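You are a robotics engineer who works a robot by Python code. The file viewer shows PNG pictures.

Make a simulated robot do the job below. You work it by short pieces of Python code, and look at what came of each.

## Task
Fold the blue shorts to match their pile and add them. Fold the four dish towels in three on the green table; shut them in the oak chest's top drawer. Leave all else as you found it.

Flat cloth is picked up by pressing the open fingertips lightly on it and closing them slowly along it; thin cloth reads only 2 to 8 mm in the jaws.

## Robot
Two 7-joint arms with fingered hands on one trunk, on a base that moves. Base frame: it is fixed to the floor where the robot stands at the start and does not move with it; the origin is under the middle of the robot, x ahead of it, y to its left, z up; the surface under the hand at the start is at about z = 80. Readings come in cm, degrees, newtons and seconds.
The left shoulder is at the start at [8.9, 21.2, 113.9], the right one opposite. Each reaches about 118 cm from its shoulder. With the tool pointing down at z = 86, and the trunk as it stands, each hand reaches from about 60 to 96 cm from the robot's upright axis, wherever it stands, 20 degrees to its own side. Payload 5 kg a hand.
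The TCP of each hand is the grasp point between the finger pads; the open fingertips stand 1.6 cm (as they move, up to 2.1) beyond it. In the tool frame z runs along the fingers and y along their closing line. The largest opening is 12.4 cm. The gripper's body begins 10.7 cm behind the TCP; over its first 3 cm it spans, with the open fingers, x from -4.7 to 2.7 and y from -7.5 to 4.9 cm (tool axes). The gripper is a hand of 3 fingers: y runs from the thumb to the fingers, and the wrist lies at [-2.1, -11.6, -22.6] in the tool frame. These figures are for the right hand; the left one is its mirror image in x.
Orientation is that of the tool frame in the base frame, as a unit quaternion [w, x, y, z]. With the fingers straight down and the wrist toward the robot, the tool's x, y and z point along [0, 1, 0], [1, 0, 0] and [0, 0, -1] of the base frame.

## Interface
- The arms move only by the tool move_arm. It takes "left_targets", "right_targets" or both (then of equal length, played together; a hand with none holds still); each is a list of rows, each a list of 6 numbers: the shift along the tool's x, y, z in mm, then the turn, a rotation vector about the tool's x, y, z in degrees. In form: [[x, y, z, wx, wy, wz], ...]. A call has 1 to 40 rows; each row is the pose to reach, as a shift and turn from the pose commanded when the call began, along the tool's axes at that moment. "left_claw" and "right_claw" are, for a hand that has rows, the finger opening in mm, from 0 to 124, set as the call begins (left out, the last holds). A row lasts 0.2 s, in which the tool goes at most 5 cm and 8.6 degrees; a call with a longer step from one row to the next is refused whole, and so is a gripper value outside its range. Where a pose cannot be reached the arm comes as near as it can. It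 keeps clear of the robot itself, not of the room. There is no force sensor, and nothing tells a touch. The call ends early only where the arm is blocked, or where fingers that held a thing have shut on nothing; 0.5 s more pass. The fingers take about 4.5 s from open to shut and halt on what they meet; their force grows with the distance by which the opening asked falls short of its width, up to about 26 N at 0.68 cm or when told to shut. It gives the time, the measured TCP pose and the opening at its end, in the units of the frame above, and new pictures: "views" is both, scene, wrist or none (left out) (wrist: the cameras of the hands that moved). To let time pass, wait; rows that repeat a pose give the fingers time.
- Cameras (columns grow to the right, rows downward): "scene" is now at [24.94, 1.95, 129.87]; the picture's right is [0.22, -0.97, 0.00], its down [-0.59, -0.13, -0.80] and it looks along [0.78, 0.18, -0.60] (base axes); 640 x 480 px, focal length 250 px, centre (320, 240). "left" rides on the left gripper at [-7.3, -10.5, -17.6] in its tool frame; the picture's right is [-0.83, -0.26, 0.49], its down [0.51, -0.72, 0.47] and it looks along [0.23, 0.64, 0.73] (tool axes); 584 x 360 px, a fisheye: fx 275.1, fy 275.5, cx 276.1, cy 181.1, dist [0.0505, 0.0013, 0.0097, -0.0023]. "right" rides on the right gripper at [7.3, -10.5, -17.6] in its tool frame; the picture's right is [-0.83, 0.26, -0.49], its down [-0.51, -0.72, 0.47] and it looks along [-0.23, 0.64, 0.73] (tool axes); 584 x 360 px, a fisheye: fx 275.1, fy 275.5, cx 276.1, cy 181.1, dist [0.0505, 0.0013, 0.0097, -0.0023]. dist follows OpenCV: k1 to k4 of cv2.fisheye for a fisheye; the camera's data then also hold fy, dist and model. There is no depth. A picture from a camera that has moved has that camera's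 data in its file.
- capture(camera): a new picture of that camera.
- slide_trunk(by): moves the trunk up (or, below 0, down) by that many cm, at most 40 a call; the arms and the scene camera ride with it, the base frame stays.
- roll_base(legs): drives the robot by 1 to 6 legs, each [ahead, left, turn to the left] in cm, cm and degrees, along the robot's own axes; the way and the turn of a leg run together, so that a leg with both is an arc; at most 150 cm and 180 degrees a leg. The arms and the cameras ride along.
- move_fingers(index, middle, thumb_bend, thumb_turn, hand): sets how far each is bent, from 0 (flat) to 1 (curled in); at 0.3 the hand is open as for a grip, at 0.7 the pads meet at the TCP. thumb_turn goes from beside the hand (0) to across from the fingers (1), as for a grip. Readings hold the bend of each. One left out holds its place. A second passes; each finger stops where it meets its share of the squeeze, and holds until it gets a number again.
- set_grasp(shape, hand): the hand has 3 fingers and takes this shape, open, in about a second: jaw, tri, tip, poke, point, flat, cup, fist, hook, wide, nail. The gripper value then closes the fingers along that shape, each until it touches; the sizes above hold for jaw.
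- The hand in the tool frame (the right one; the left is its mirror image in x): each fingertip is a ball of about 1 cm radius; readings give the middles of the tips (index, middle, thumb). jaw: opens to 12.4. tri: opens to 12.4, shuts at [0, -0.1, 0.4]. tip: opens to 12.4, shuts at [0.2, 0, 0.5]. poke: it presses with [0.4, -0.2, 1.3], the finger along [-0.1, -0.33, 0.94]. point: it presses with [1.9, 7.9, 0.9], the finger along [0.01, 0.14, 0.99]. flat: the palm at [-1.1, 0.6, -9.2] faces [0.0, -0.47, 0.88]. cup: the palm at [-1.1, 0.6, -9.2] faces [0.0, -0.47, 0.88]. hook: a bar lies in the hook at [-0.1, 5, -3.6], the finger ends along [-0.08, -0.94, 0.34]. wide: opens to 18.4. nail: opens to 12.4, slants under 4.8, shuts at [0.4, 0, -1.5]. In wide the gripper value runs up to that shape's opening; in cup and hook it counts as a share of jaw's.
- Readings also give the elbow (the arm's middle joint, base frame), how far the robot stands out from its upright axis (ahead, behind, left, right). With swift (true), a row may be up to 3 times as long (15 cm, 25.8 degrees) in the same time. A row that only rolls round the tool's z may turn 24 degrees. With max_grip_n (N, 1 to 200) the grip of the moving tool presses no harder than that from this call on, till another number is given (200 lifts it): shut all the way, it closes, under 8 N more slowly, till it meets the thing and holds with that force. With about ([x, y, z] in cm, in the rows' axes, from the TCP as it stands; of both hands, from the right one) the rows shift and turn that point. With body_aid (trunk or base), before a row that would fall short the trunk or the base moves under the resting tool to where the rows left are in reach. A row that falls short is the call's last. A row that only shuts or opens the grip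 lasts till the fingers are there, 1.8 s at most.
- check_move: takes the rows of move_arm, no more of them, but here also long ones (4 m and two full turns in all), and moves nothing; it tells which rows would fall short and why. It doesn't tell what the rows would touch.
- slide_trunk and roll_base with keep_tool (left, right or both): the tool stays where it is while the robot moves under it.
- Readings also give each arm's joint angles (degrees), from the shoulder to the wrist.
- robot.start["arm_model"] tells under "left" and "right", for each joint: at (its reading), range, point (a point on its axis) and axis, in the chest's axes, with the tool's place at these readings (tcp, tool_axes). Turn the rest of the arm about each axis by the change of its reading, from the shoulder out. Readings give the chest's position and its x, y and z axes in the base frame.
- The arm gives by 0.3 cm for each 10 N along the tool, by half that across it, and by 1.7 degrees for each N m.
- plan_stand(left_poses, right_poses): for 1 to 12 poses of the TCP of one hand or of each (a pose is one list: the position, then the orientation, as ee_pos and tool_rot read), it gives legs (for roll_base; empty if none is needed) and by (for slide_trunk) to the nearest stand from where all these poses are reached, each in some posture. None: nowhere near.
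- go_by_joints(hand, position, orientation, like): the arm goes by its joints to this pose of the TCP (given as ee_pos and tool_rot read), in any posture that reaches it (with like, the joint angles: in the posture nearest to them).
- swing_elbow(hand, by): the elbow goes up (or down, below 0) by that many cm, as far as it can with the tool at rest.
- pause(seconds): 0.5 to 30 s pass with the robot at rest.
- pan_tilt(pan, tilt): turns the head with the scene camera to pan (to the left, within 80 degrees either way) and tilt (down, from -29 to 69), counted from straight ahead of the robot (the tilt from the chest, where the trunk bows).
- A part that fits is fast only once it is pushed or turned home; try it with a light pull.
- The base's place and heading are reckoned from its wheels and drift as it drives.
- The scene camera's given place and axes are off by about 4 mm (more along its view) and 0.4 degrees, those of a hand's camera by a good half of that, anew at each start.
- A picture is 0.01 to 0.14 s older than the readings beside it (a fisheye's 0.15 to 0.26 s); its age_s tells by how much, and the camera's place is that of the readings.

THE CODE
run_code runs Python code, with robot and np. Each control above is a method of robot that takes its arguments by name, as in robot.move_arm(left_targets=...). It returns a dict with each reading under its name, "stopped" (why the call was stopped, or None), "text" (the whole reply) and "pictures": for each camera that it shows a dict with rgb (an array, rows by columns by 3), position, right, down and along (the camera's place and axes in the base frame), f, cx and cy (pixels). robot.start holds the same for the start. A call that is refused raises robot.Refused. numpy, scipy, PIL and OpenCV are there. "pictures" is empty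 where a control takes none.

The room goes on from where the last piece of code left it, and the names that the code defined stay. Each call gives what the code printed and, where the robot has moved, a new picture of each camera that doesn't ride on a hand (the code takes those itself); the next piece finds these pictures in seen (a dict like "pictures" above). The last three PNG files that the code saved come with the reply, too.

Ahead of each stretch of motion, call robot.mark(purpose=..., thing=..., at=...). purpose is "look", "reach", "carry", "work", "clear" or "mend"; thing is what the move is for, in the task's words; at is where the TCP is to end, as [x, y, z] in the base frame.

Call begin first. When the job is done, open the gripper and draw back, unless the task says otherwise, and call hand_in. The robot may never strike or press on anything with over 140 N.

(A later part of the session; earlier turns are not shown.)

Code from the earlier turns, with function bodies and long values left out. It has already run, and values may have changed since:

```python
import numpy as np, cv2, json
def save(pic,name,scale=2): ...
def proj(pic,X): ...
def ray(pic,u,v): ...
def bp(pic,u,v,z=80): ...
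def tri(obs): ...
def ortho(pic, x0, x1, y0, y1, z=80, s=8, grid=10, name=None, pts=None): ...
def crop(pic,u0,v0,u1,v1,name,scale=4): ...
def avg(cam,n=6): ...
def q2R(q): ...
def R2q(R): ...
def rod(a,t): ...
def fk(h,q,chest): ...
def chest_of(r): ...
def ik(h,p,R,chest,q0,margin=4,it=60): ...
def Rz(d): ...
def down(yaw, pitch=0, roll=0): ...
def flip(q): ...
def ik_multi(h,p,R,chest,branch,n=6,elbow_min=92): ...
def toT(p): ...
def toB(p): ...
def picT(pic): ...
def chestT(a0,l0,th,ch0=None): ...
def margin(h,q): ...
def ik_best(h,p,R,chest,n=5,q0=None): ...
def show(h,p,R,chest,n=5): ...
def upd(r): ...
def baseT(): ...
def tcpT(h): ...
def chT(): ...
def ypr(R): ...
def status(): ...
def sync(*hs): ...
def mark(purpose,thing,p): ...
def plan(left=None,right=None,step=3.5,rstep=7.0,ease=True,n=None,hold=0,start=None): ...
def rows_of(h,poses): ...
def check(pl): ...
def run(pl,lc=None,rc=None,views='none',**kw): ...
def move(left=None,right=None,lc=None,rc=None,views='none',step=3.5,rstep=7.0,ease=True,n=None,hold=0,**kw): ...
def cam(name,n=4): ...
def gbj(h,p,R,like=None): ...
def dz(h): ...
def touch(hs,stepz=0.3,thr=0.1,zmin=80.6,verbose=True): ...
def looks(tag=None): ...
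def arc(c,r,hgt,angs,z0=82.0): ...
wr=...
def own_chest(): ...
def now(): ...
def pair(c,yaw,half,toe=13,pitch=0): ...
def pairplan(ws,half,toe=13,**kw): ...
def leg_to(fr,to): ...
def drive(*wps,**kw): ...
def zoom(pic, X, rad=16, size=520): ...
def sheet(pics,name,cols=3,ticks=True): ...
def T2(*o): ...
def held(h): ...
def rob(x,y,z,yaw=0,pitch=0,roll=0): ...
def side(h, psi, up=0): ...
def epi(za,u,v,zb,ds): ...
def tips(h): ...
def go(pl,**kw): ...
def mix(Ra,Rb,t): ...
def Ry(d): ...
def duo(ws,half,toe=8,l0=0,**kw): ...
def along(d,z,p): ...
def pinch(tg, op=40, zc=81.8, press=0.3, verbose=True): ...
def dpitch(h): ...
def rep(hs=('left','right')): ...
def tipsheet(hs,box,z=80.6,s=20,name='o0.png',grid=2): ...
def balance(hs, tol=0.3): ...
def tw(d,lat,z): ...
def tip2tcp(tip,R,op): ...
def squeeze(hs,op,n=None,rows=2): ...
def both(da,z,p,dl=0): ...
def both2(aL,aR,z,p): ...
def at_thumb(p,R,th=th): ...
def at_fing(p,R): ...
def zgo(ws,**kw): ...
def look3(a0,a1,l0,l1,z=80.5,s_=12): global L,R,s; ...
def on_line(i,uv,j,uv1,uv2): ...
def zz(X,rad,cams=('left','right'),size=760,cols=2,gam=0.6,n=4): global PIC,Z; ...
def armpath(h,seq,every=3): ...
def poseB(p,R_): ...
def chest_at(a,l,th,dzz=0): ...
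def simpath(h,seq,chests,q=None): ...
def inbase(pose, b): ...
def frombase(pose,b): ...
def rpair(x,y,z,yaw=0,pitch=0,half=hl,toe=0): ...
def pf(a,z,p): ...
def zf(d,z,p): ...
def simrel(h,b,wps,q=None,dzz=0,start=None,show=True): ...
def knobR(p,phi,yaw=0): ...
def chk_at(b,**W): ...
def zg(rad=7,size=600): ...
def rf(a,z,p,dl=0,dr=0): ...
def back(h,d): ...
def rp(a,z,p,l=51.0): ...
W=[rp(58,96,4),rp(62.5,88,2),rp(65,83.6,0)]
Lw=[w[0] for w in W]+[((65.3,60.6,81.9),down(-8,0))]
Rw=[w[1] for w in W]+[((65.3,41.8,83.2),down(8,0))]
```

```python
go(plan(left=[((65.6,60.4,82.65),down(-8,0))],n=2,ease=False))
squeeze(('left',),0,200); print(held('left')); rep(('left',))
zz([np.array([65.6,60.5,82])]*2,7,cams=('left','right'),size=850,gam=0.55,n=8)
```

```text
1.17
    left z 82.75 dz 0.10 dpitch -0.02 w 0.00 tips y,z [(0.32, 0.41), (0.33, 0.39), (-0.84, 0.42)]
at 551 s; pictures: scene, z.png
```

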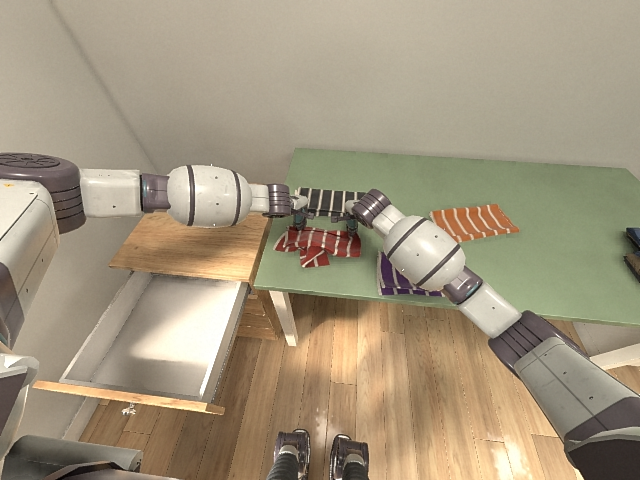

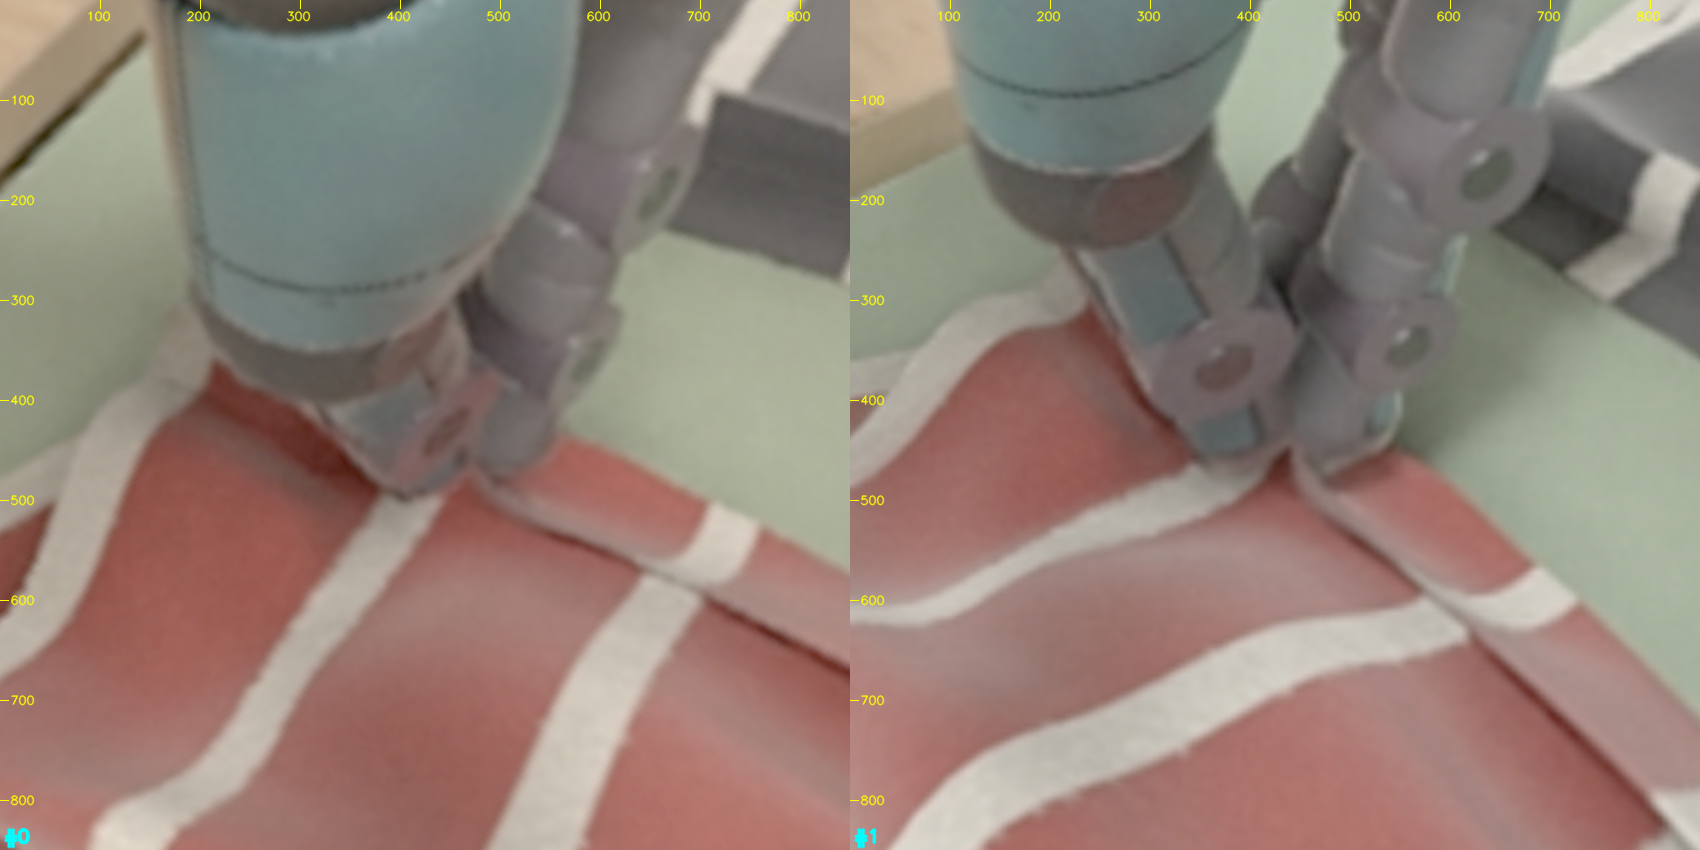

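```python
W=[rp(63.5,88,0),rp(61,97,3)]
go(plan(left=[w[0] for w in W],right=[w[1] for w in W],step=2.0)); print(held('left'),held('right'))
look3(40,78,28,75,z=80.6,s_=13)
```

```text
1.29 1.64
at 553 s; pictures: scene, o1.png, w0.png
```

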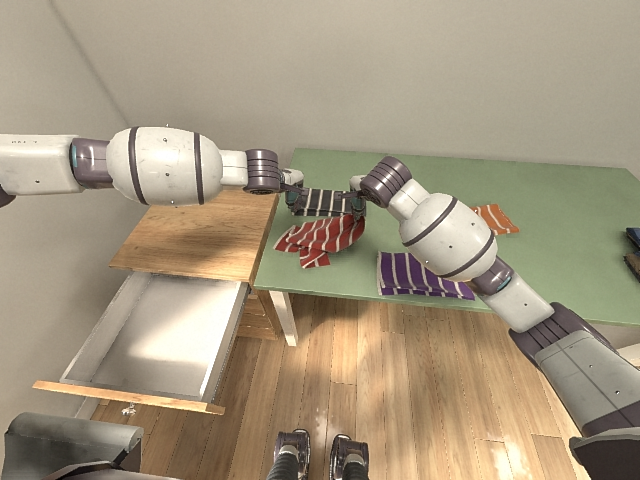

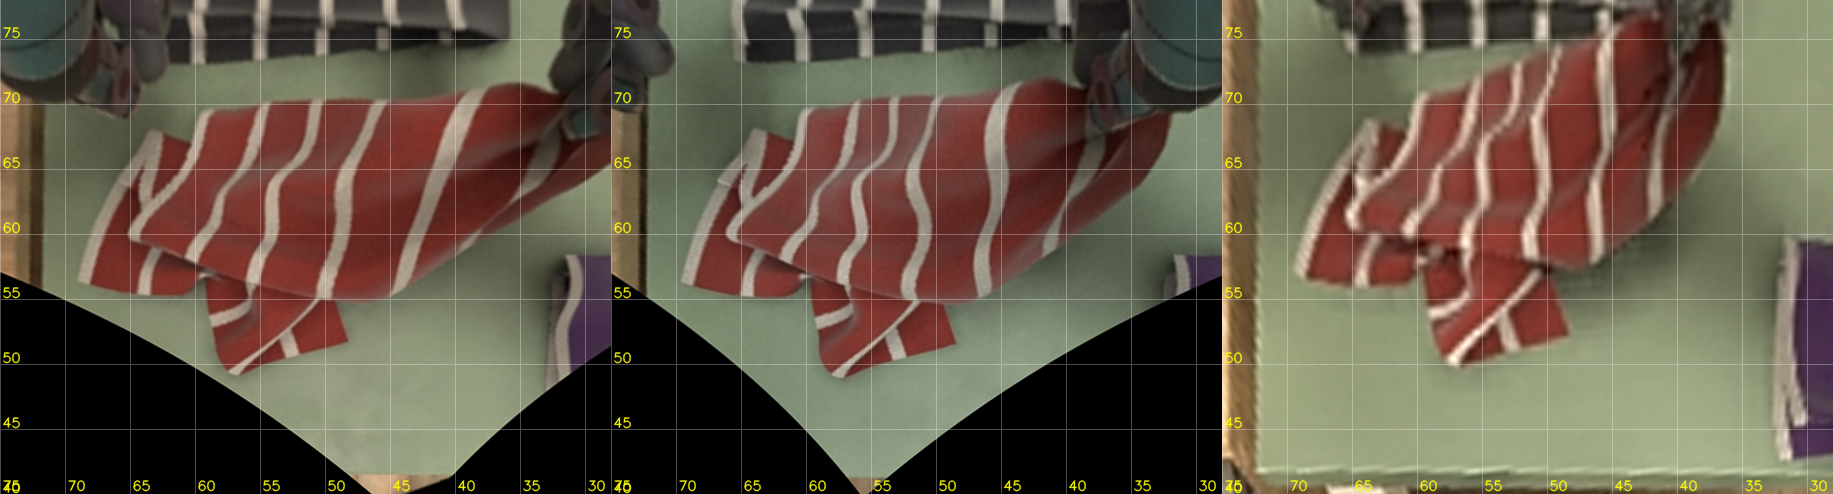

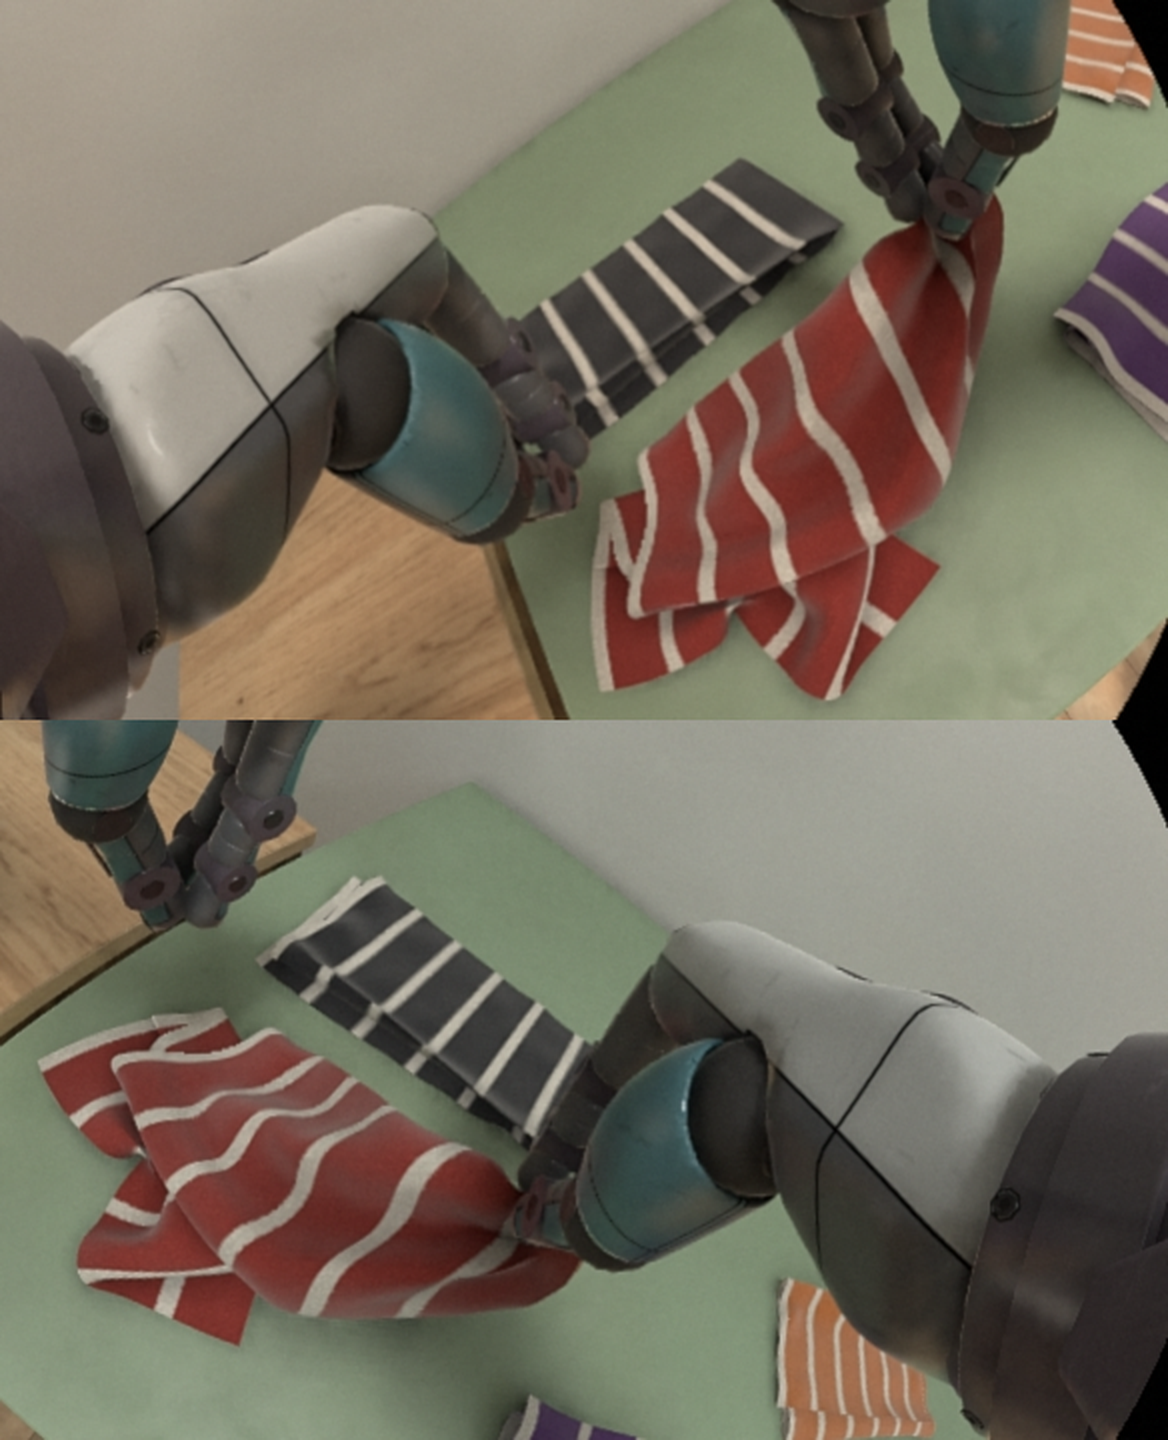

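```python
zz([np.array([66,58,81.])]*2,10,cams=('left','right'),size=900,gam=0.55,n=8)
```

```text
at 553 s; pictures: z.png
```

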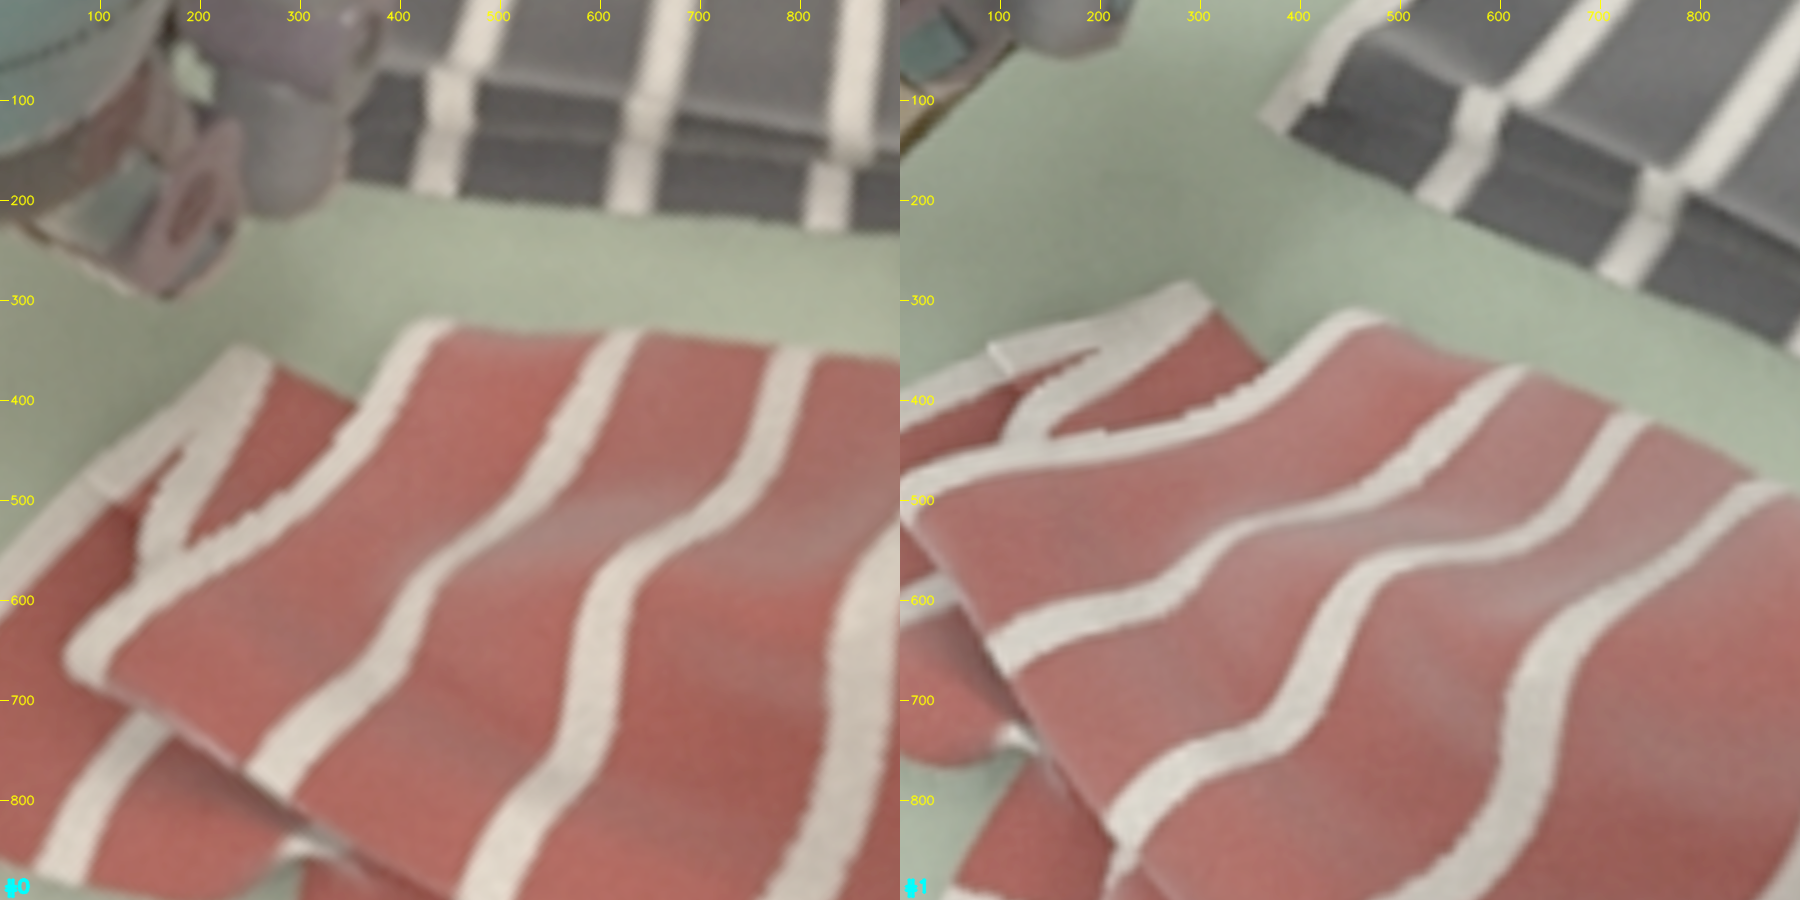

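```python
T2((0,432,322),(1,457,313)); T2((0,627,331),(1,612,367)); T2((0,245,347),(1,290,284))
Rl=down(-4,0); gl=np.array([67.7,56.6,81.35])
pl=plan(left=[(gl+[0,0,5],Rl),(gl,Rl)],right=[((63,40,93),down(10,2)),((64,39,90),down(10,0))],step=2.4)
go(pl,lc=36); rep(('left',))
squeeze(('left',),18,6); rep(('left',))
zz([np.array([67.7,56.6,81.])]*2,7,cams=('left','right'),size=850,gam=0.55,n=6)
```

```text
[67.2 58.6 84.3] [[0.1, -0.5], [-0.3, 0.5]]
[66.4 54.6 86.4] [[0.2, -1.1], [-0.5, 1.0]]
[66.6 62.6 83.1] [[0.2, -1.4], [-0.6, 1.2]]
  dev left [-0.   -0.02  0.31]
    left z 81.66 dz 0.31 dpitch -0.02 w 3.46 tips y,z [(2.86, 0.56), (2.83, 0.48), (-2.9, 0.42)]
    left z 81.56 dz 0.21 dpitch -0.02 w 1.75 tips y,z [(1.6, 0.37), (1.69, 0.4), (-1.52, 0.14)]
at 557 s; pictures: scene, z.png
```

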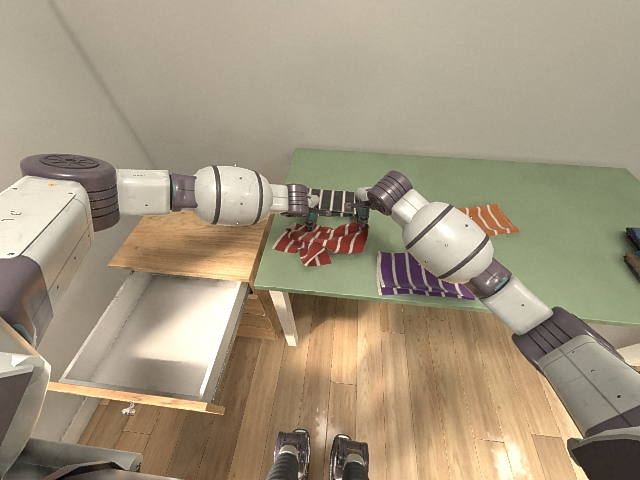

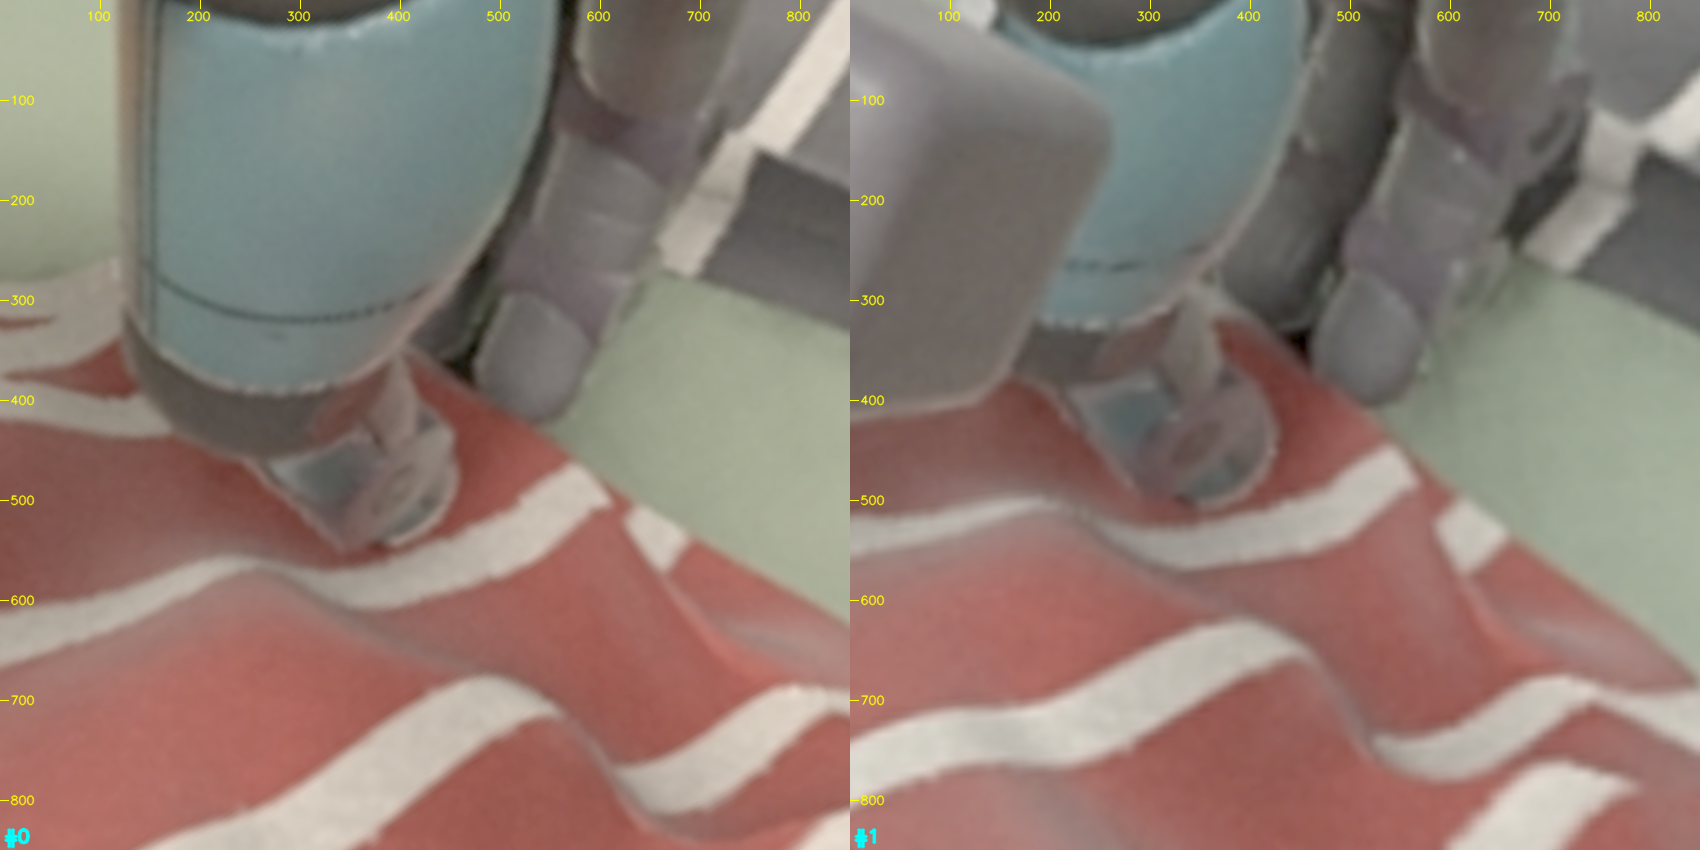

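```python
squeeze(('left',),0,200); print(held('left')); rep(('left',))
go(plan(left=[((66,58,89),down(-6,0)),((62,61,99),down(-6,3))],right=[((64,39,93),down(8,1)),((62,39.8,99),down(6,3))],step=2.2)); print(held('left'),held('right')); rep()
look3(40,78,28,75,z=80.6,s_=13)
```

```text
1.84
    left z 81.51 dz 0.16 dpitch 0.15 w 0.82 tips y,z [(1.15, 0.42), (1.17, 0.25), (-0.68, 0.15)]
1.38 1.64
    left z 99.02 dz 0.02 dpitch -0.32 w 0.24 tips y,z [(0.96, 0.41), (0.77, 0.39), (-0.51, 0.12)]
    right z 99.04 dz 0.04 dpitch -0.17 w 0.00 tips y,z [(0.74, 0.5), (0.44, 0.53), (-1.05, 0.45)]
at 562 s; pictures: scene, o1.png, w0.png
```

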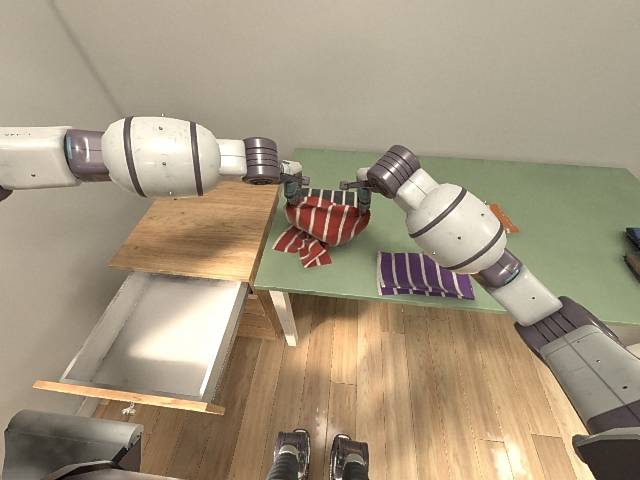

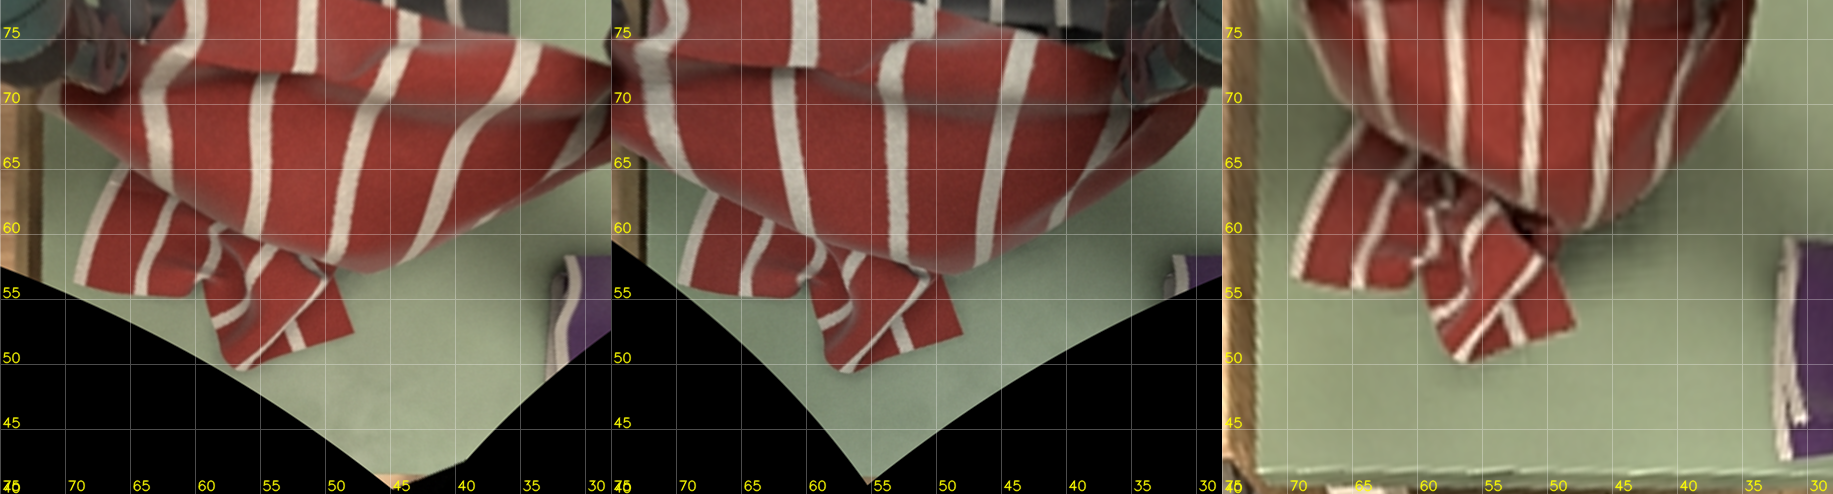

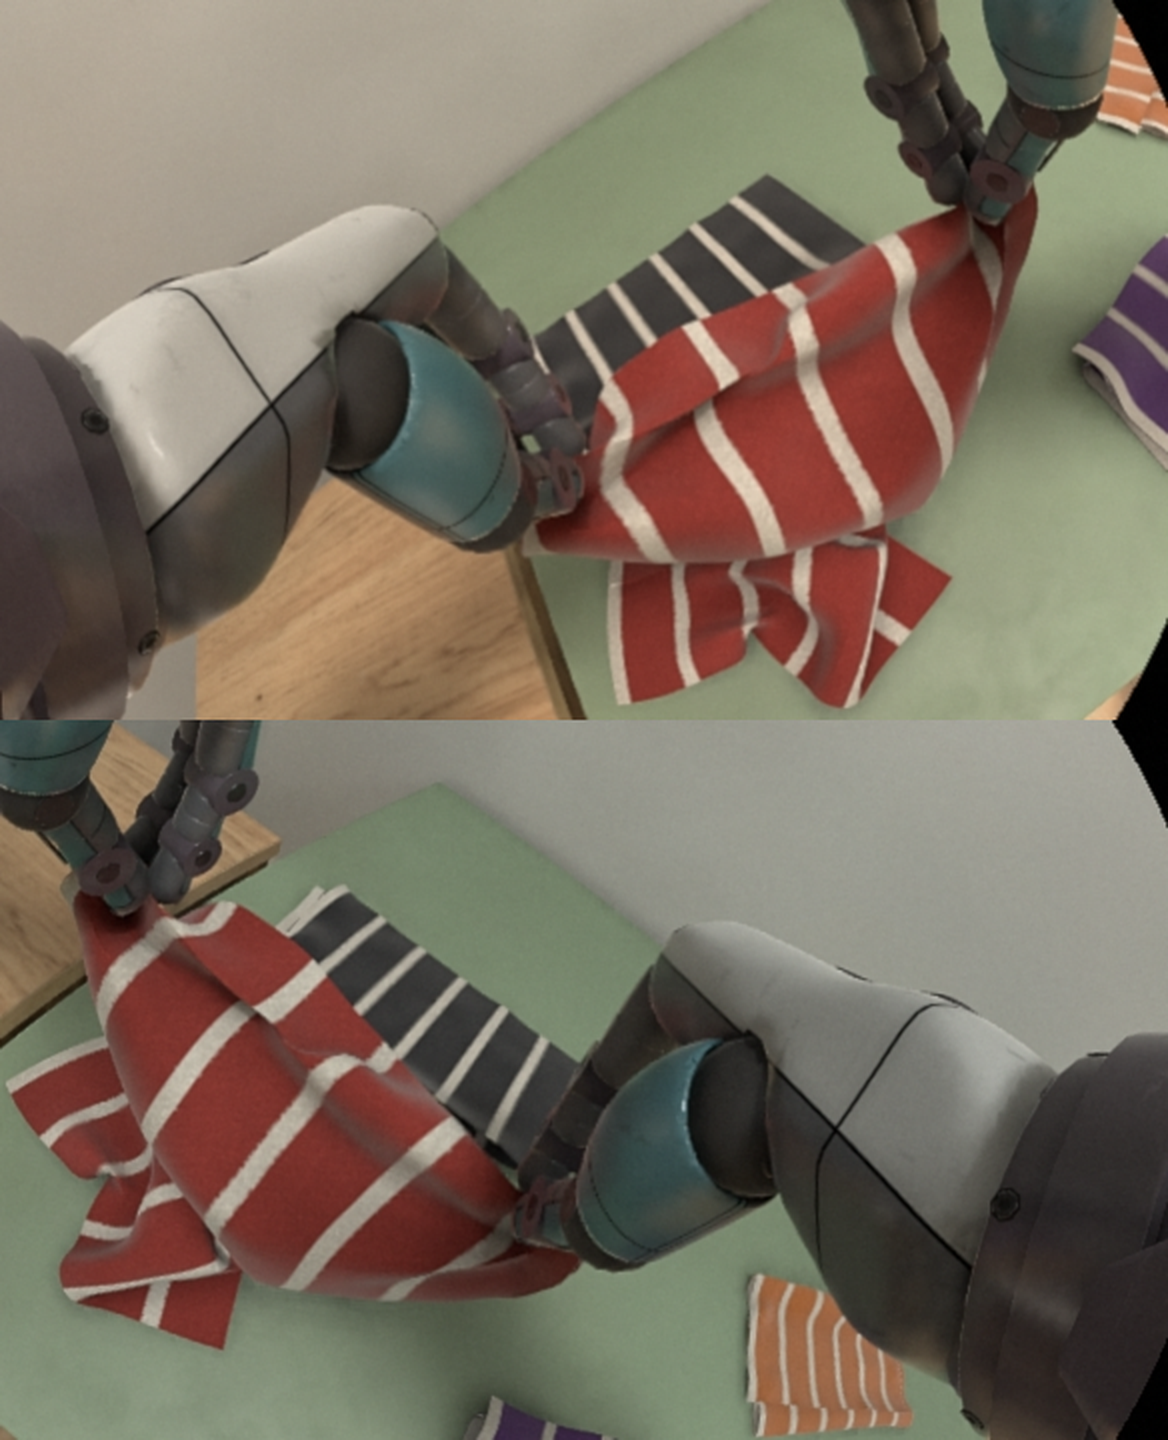

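```python
def rq(a,z,p,l=52.0,half=10.7): return pair((a,l,z),0,half,5,p)
W=[rq(61,110,6,51),rq(62,123,12)]
go(plan(left=[w[0] for w in W],right=[w[1] for w in W],step=3.0)); print(held('left'),held('right'))
r=drive((-19,48,0)); status(); print(held('left'),held('right'))
s=cam('scene',4); save(s,'s0.png',2); L=cam('left',4); R=cam('right',4); wr(L,R,'w0.png')
```

```text
1.39 1.64
t 566.4 base [-18.5, 48.1, -0.1] chest [-19.7, 48.1, 137.5] bow 8.7 travel [-55.5, 0.8] stopped None
   left [48.48, 64.58, 123.04] [-4.9, 11.8, -0.0] w 0.22 q [110, 56, -96, 122, 52, -68, 70] elbow [12, 107, 142]
  right [48.31, 43.09, 123.04] [4.6, 12.2, 0.0] w 0.0 q [64, 26, -40, 120, 27, -104, 46] elbow [20, 8, 114]
1.39 1.64
at 567 s; pictures: scene, s0.png, w0.png
```

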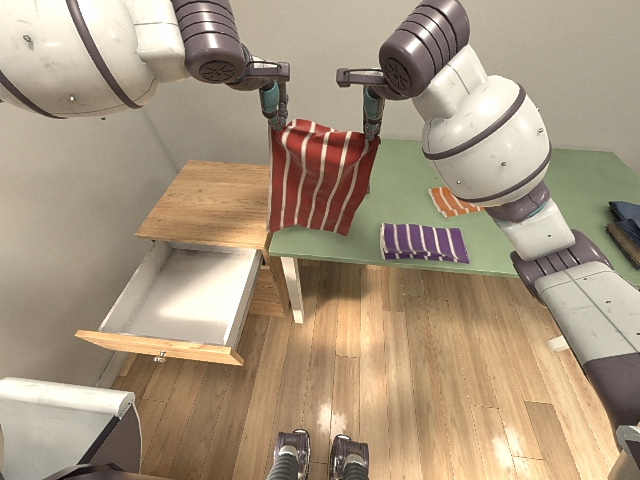

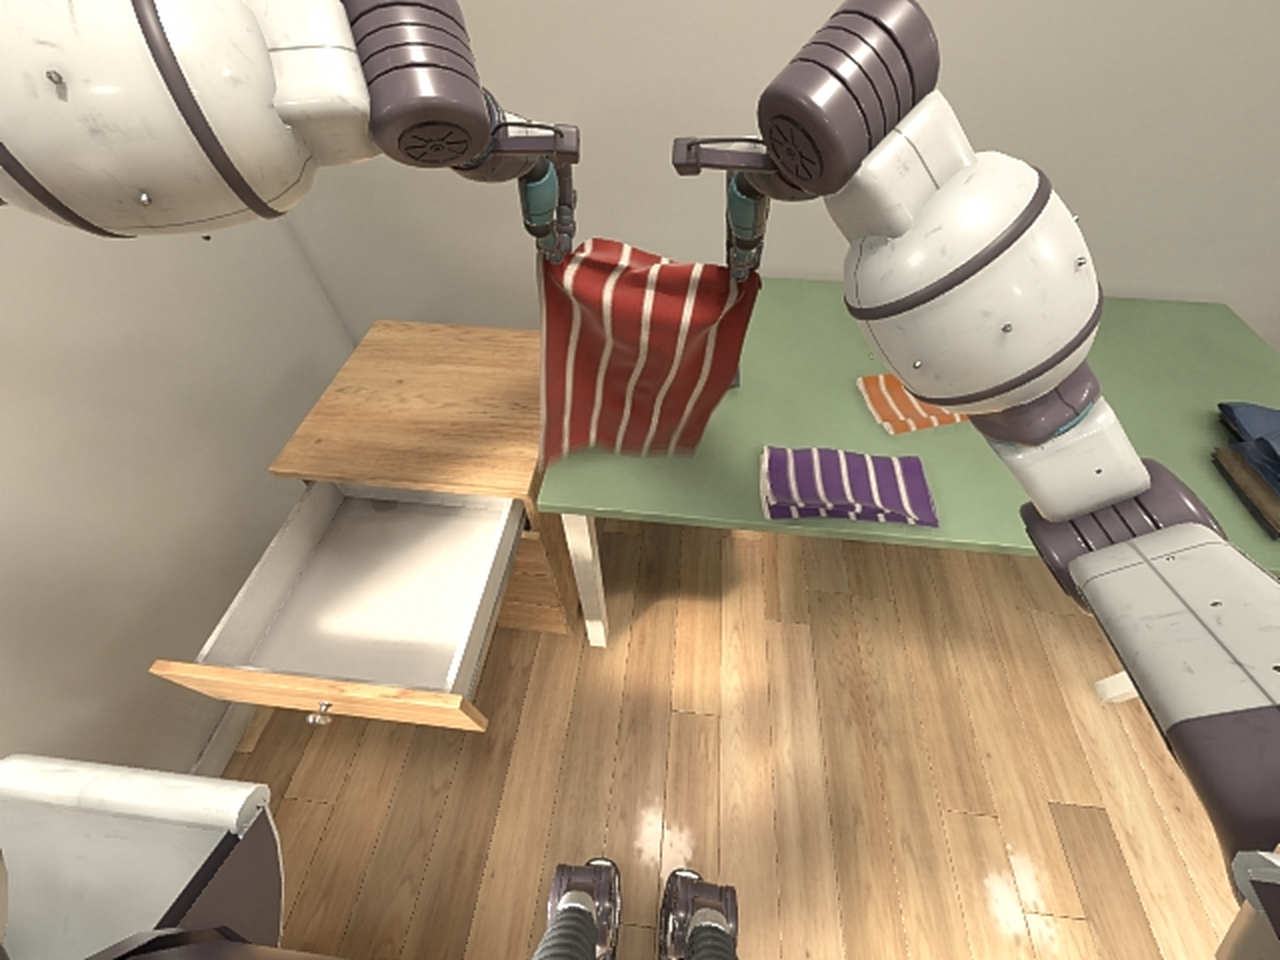

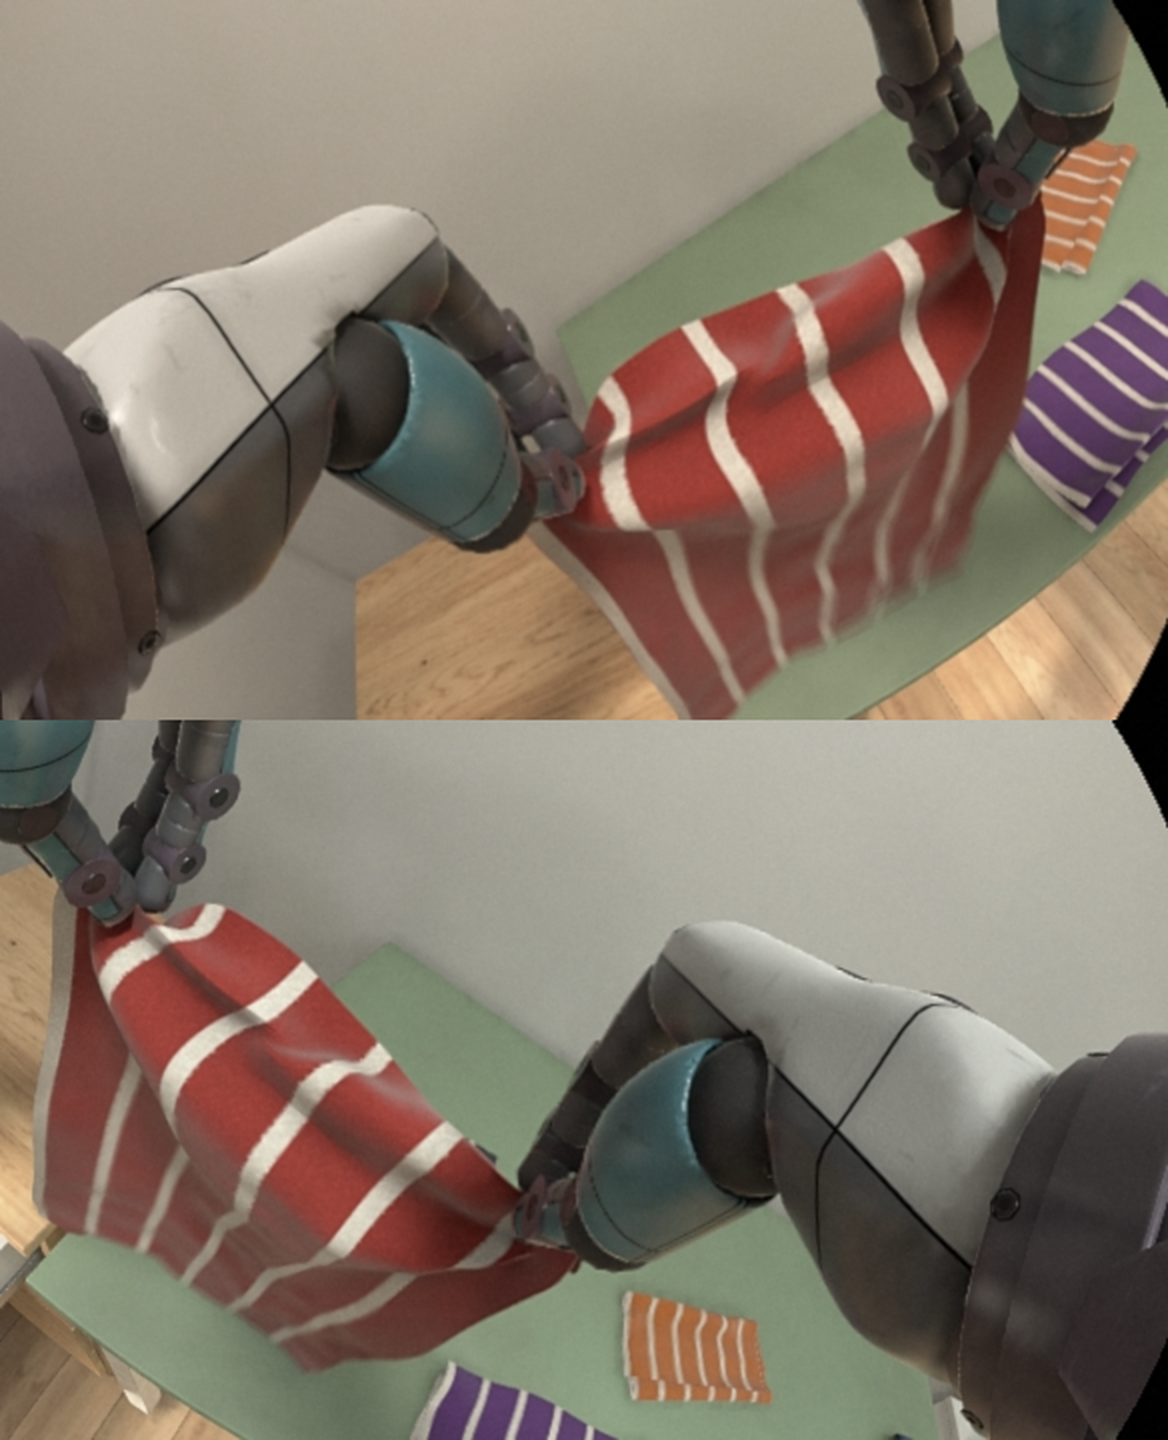

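```python
import time; time.sleep(2.0)
zz([np.array([47,54,86.])]*3,20,cams=('left','right','scene'),size=640,cols=3,gam=0.7,n=4); print(held('left'),held('right'))
```

```text
1.39 1.64
at 571 s; pictures: z.png
```

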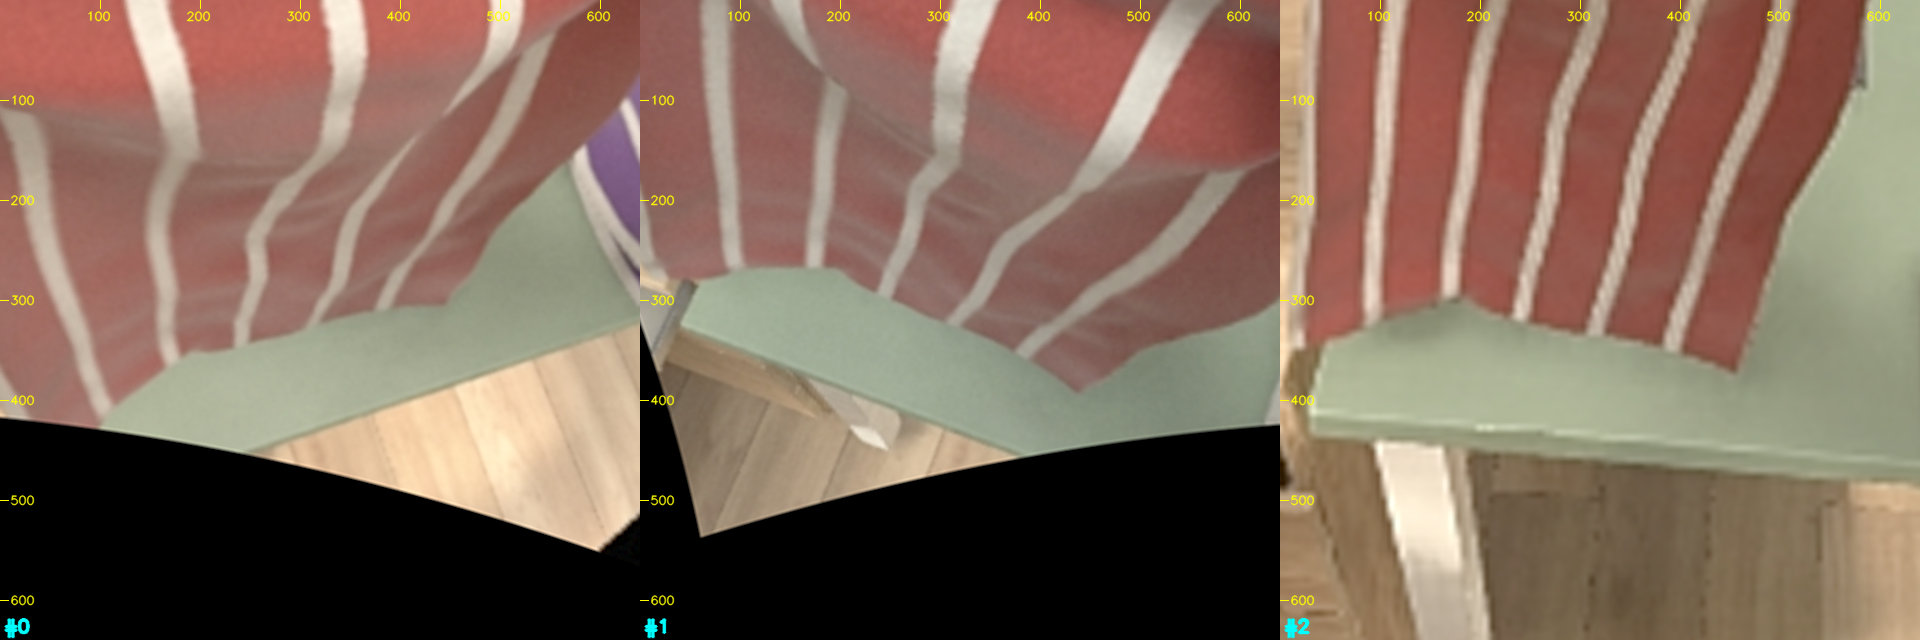

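```python
T2((0,447,304),(1,440,391),(2,455,373)); T2((0,385,309),(1,383,355),(2,391,349)); T2((0,242,346),(1,245,296),(2,241,319)); T2((0,171,364),(1,175,267),(2,171,296)); T2((1,93,268),(2,92,323))
W=[rq(60,124,15,51.5),rq(69.5,122,18,51.5),rq(66,117.5,16,51.5),rq(56,108,16,51.5),rq(46,98,16,51.5),rq(38,89,14,51.5),rq(35.5,80,10,51.5)]
pl=plan(left=[w[0] for w in W],right=[w[1] for w in W],step=3.0); print(len(pl['left']),check(pl)[:300]); armpath('right',pl['right'],4); armpath('left',pl['left'],4)
```

```text
[46.  45.3 82.8] [[0.5, 0.1], [0.2, -0.4], [-0.5, 0.2]]
[46.8 49.5 83.8] [[0.6, 0.5], [1.0, -0.5], [-1.2, 0.1]]
[47.1 59.1 85.4] [[1.1, 0.9], [0.6, -1.3], [-1.0, 0.1]]
[46.8 63.4 87.5] [[1.7, 1.7], [1.5, -1.7], [-1.9, -0.2]]
[45.  68.2 86.6] [[3.5, 2.2], [-3.7, -1.7]]
28 every row is in reach
left fingertips at the last pose, as now bent (base frame): [[19.0, 68.7, 79.8], [18.5, 71.0, 79.8], [17.4, 69.1, 79.7]]
right fingertips at the last pose, as now bent (base frame): [[24.1, 49.3, 79.6], [24.6, 47.2, 79.5], [22.7, 48.2, 79.4]]
right 0 e 0.0 [64, 26, -40, 119, 27, -103, 45] elbow [20, 8, 114] wrist [33, 39, 143]
right 4 e 0.0 [67, 25, -39, 104, 26, -91, 38] elbow [22, 9, 116] wrist [43, 37, 143]
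right 8 e 0.0 [68, 22, -41, 91, 23, -79, 35] elbow [23, 11, 116] wrist [51, 37, 139]
right 12 e 0.0 [58, 26, -42, 104, 19, -80, 41] elbow [17, 8, 110] wrist [43, 37, 131]
right 16 e 0.0 [47, 31, -44, 115, 13, -79, 46] elbow [10, 4, 105] wrist [35, 37, 122]
right 20 e 0.0 [35, 34, -47, 122, 4, -77, 52] elbow [3, 2, 102] wrist [27, 37, 114]
right 24 e 0.0 [26, 36, -50, 122, -3, -72, 56] elbow [-4, 1, 100] wrist [21, 37, 106]
right 27 e 0.0 [24, 36, -52, 117, -5, -68, 58] elbow [-5, 1, 99] wrist [20, 37, 100]
left 0 e 0.0 [110, 55, -96, 121, 52, -68, 70] elbow [12, 107, 143] wrist [34, 68, 143]
left 4 e 0.0 [108, 47, -96, 106, 51, -62, 66] elbow [17, 102, 143] wrist [43, 66, 143]
left 8 e 0.0 [104, 41, -96, 93, 48, -54, 63] elbow [21, 98, 141] wrist [51, 66, 139]
left 12 e 0.0 [99, 47, -98, 106, 37, -57, 74] elbow [18, 102, 137] wrist [43, 66, 131]
left 16 e 0.0 [92, 51, -101, 117, 24, -61, 83] elbow [15, 104, 133] wrist [35, 66, 122]
left 20 e 0.0 [83, 53, -104, 124, 11, -64, 91] elbow [12, 106, 128] wrist [27, 66, 114]
left 24 e 0.0 [74, 53, -108, 124, 1, -66, 97] elbow [11, 105, 123] wrist [21, 66, 106]
left 27 e 0.0 [71, 50, -109, 119, -1, -63, 99] elbow [11, 104, 121] wrist [20, 66, 100]
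at 572 s; pictures: scene
```

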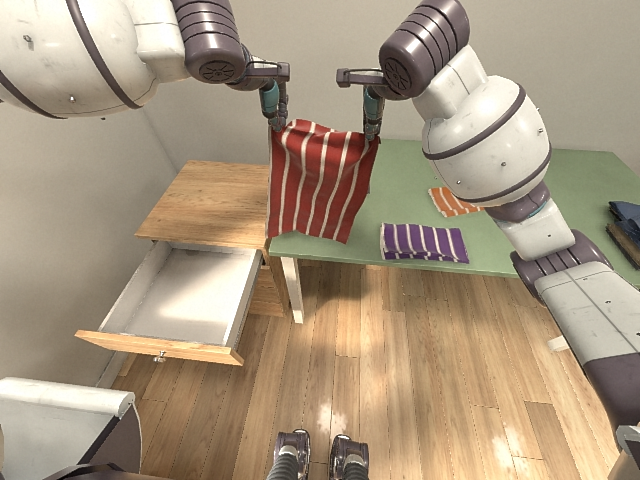

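```python
def two(al,zl,ar,zr,p,l=53.3,half=10.6): return ((al,l+half,zl),down(-5,p)),((ar,l-half,zr),down(5,p))
W=[two(60,120.5,60,124.5,16),two(74.5,117.5,74.5,122,22)]
pl=plan(left=[w[0] for w in W],right=[w[1] for w in W],step=2.2,hold=3); go(pl); print(held('left'),held('right'))
W=[two(70.5,115,70.5,119.5,20),two(60,105.5,60,110,18),two(50.5,95.7,50,100,18),two(45.5,90.7,44,94,18)]
pl=plan(left=[w[0] for w in W],right=[w[1] for w in W],step=2.2); go(pl); print(held('left'),held('right'))
look3(35,80,28,75,z=80.5,s_=12)
```

```text
1.43 1.56
1.43 1.56
at 581 s; pictures: scene, o1.png, w0.png
```

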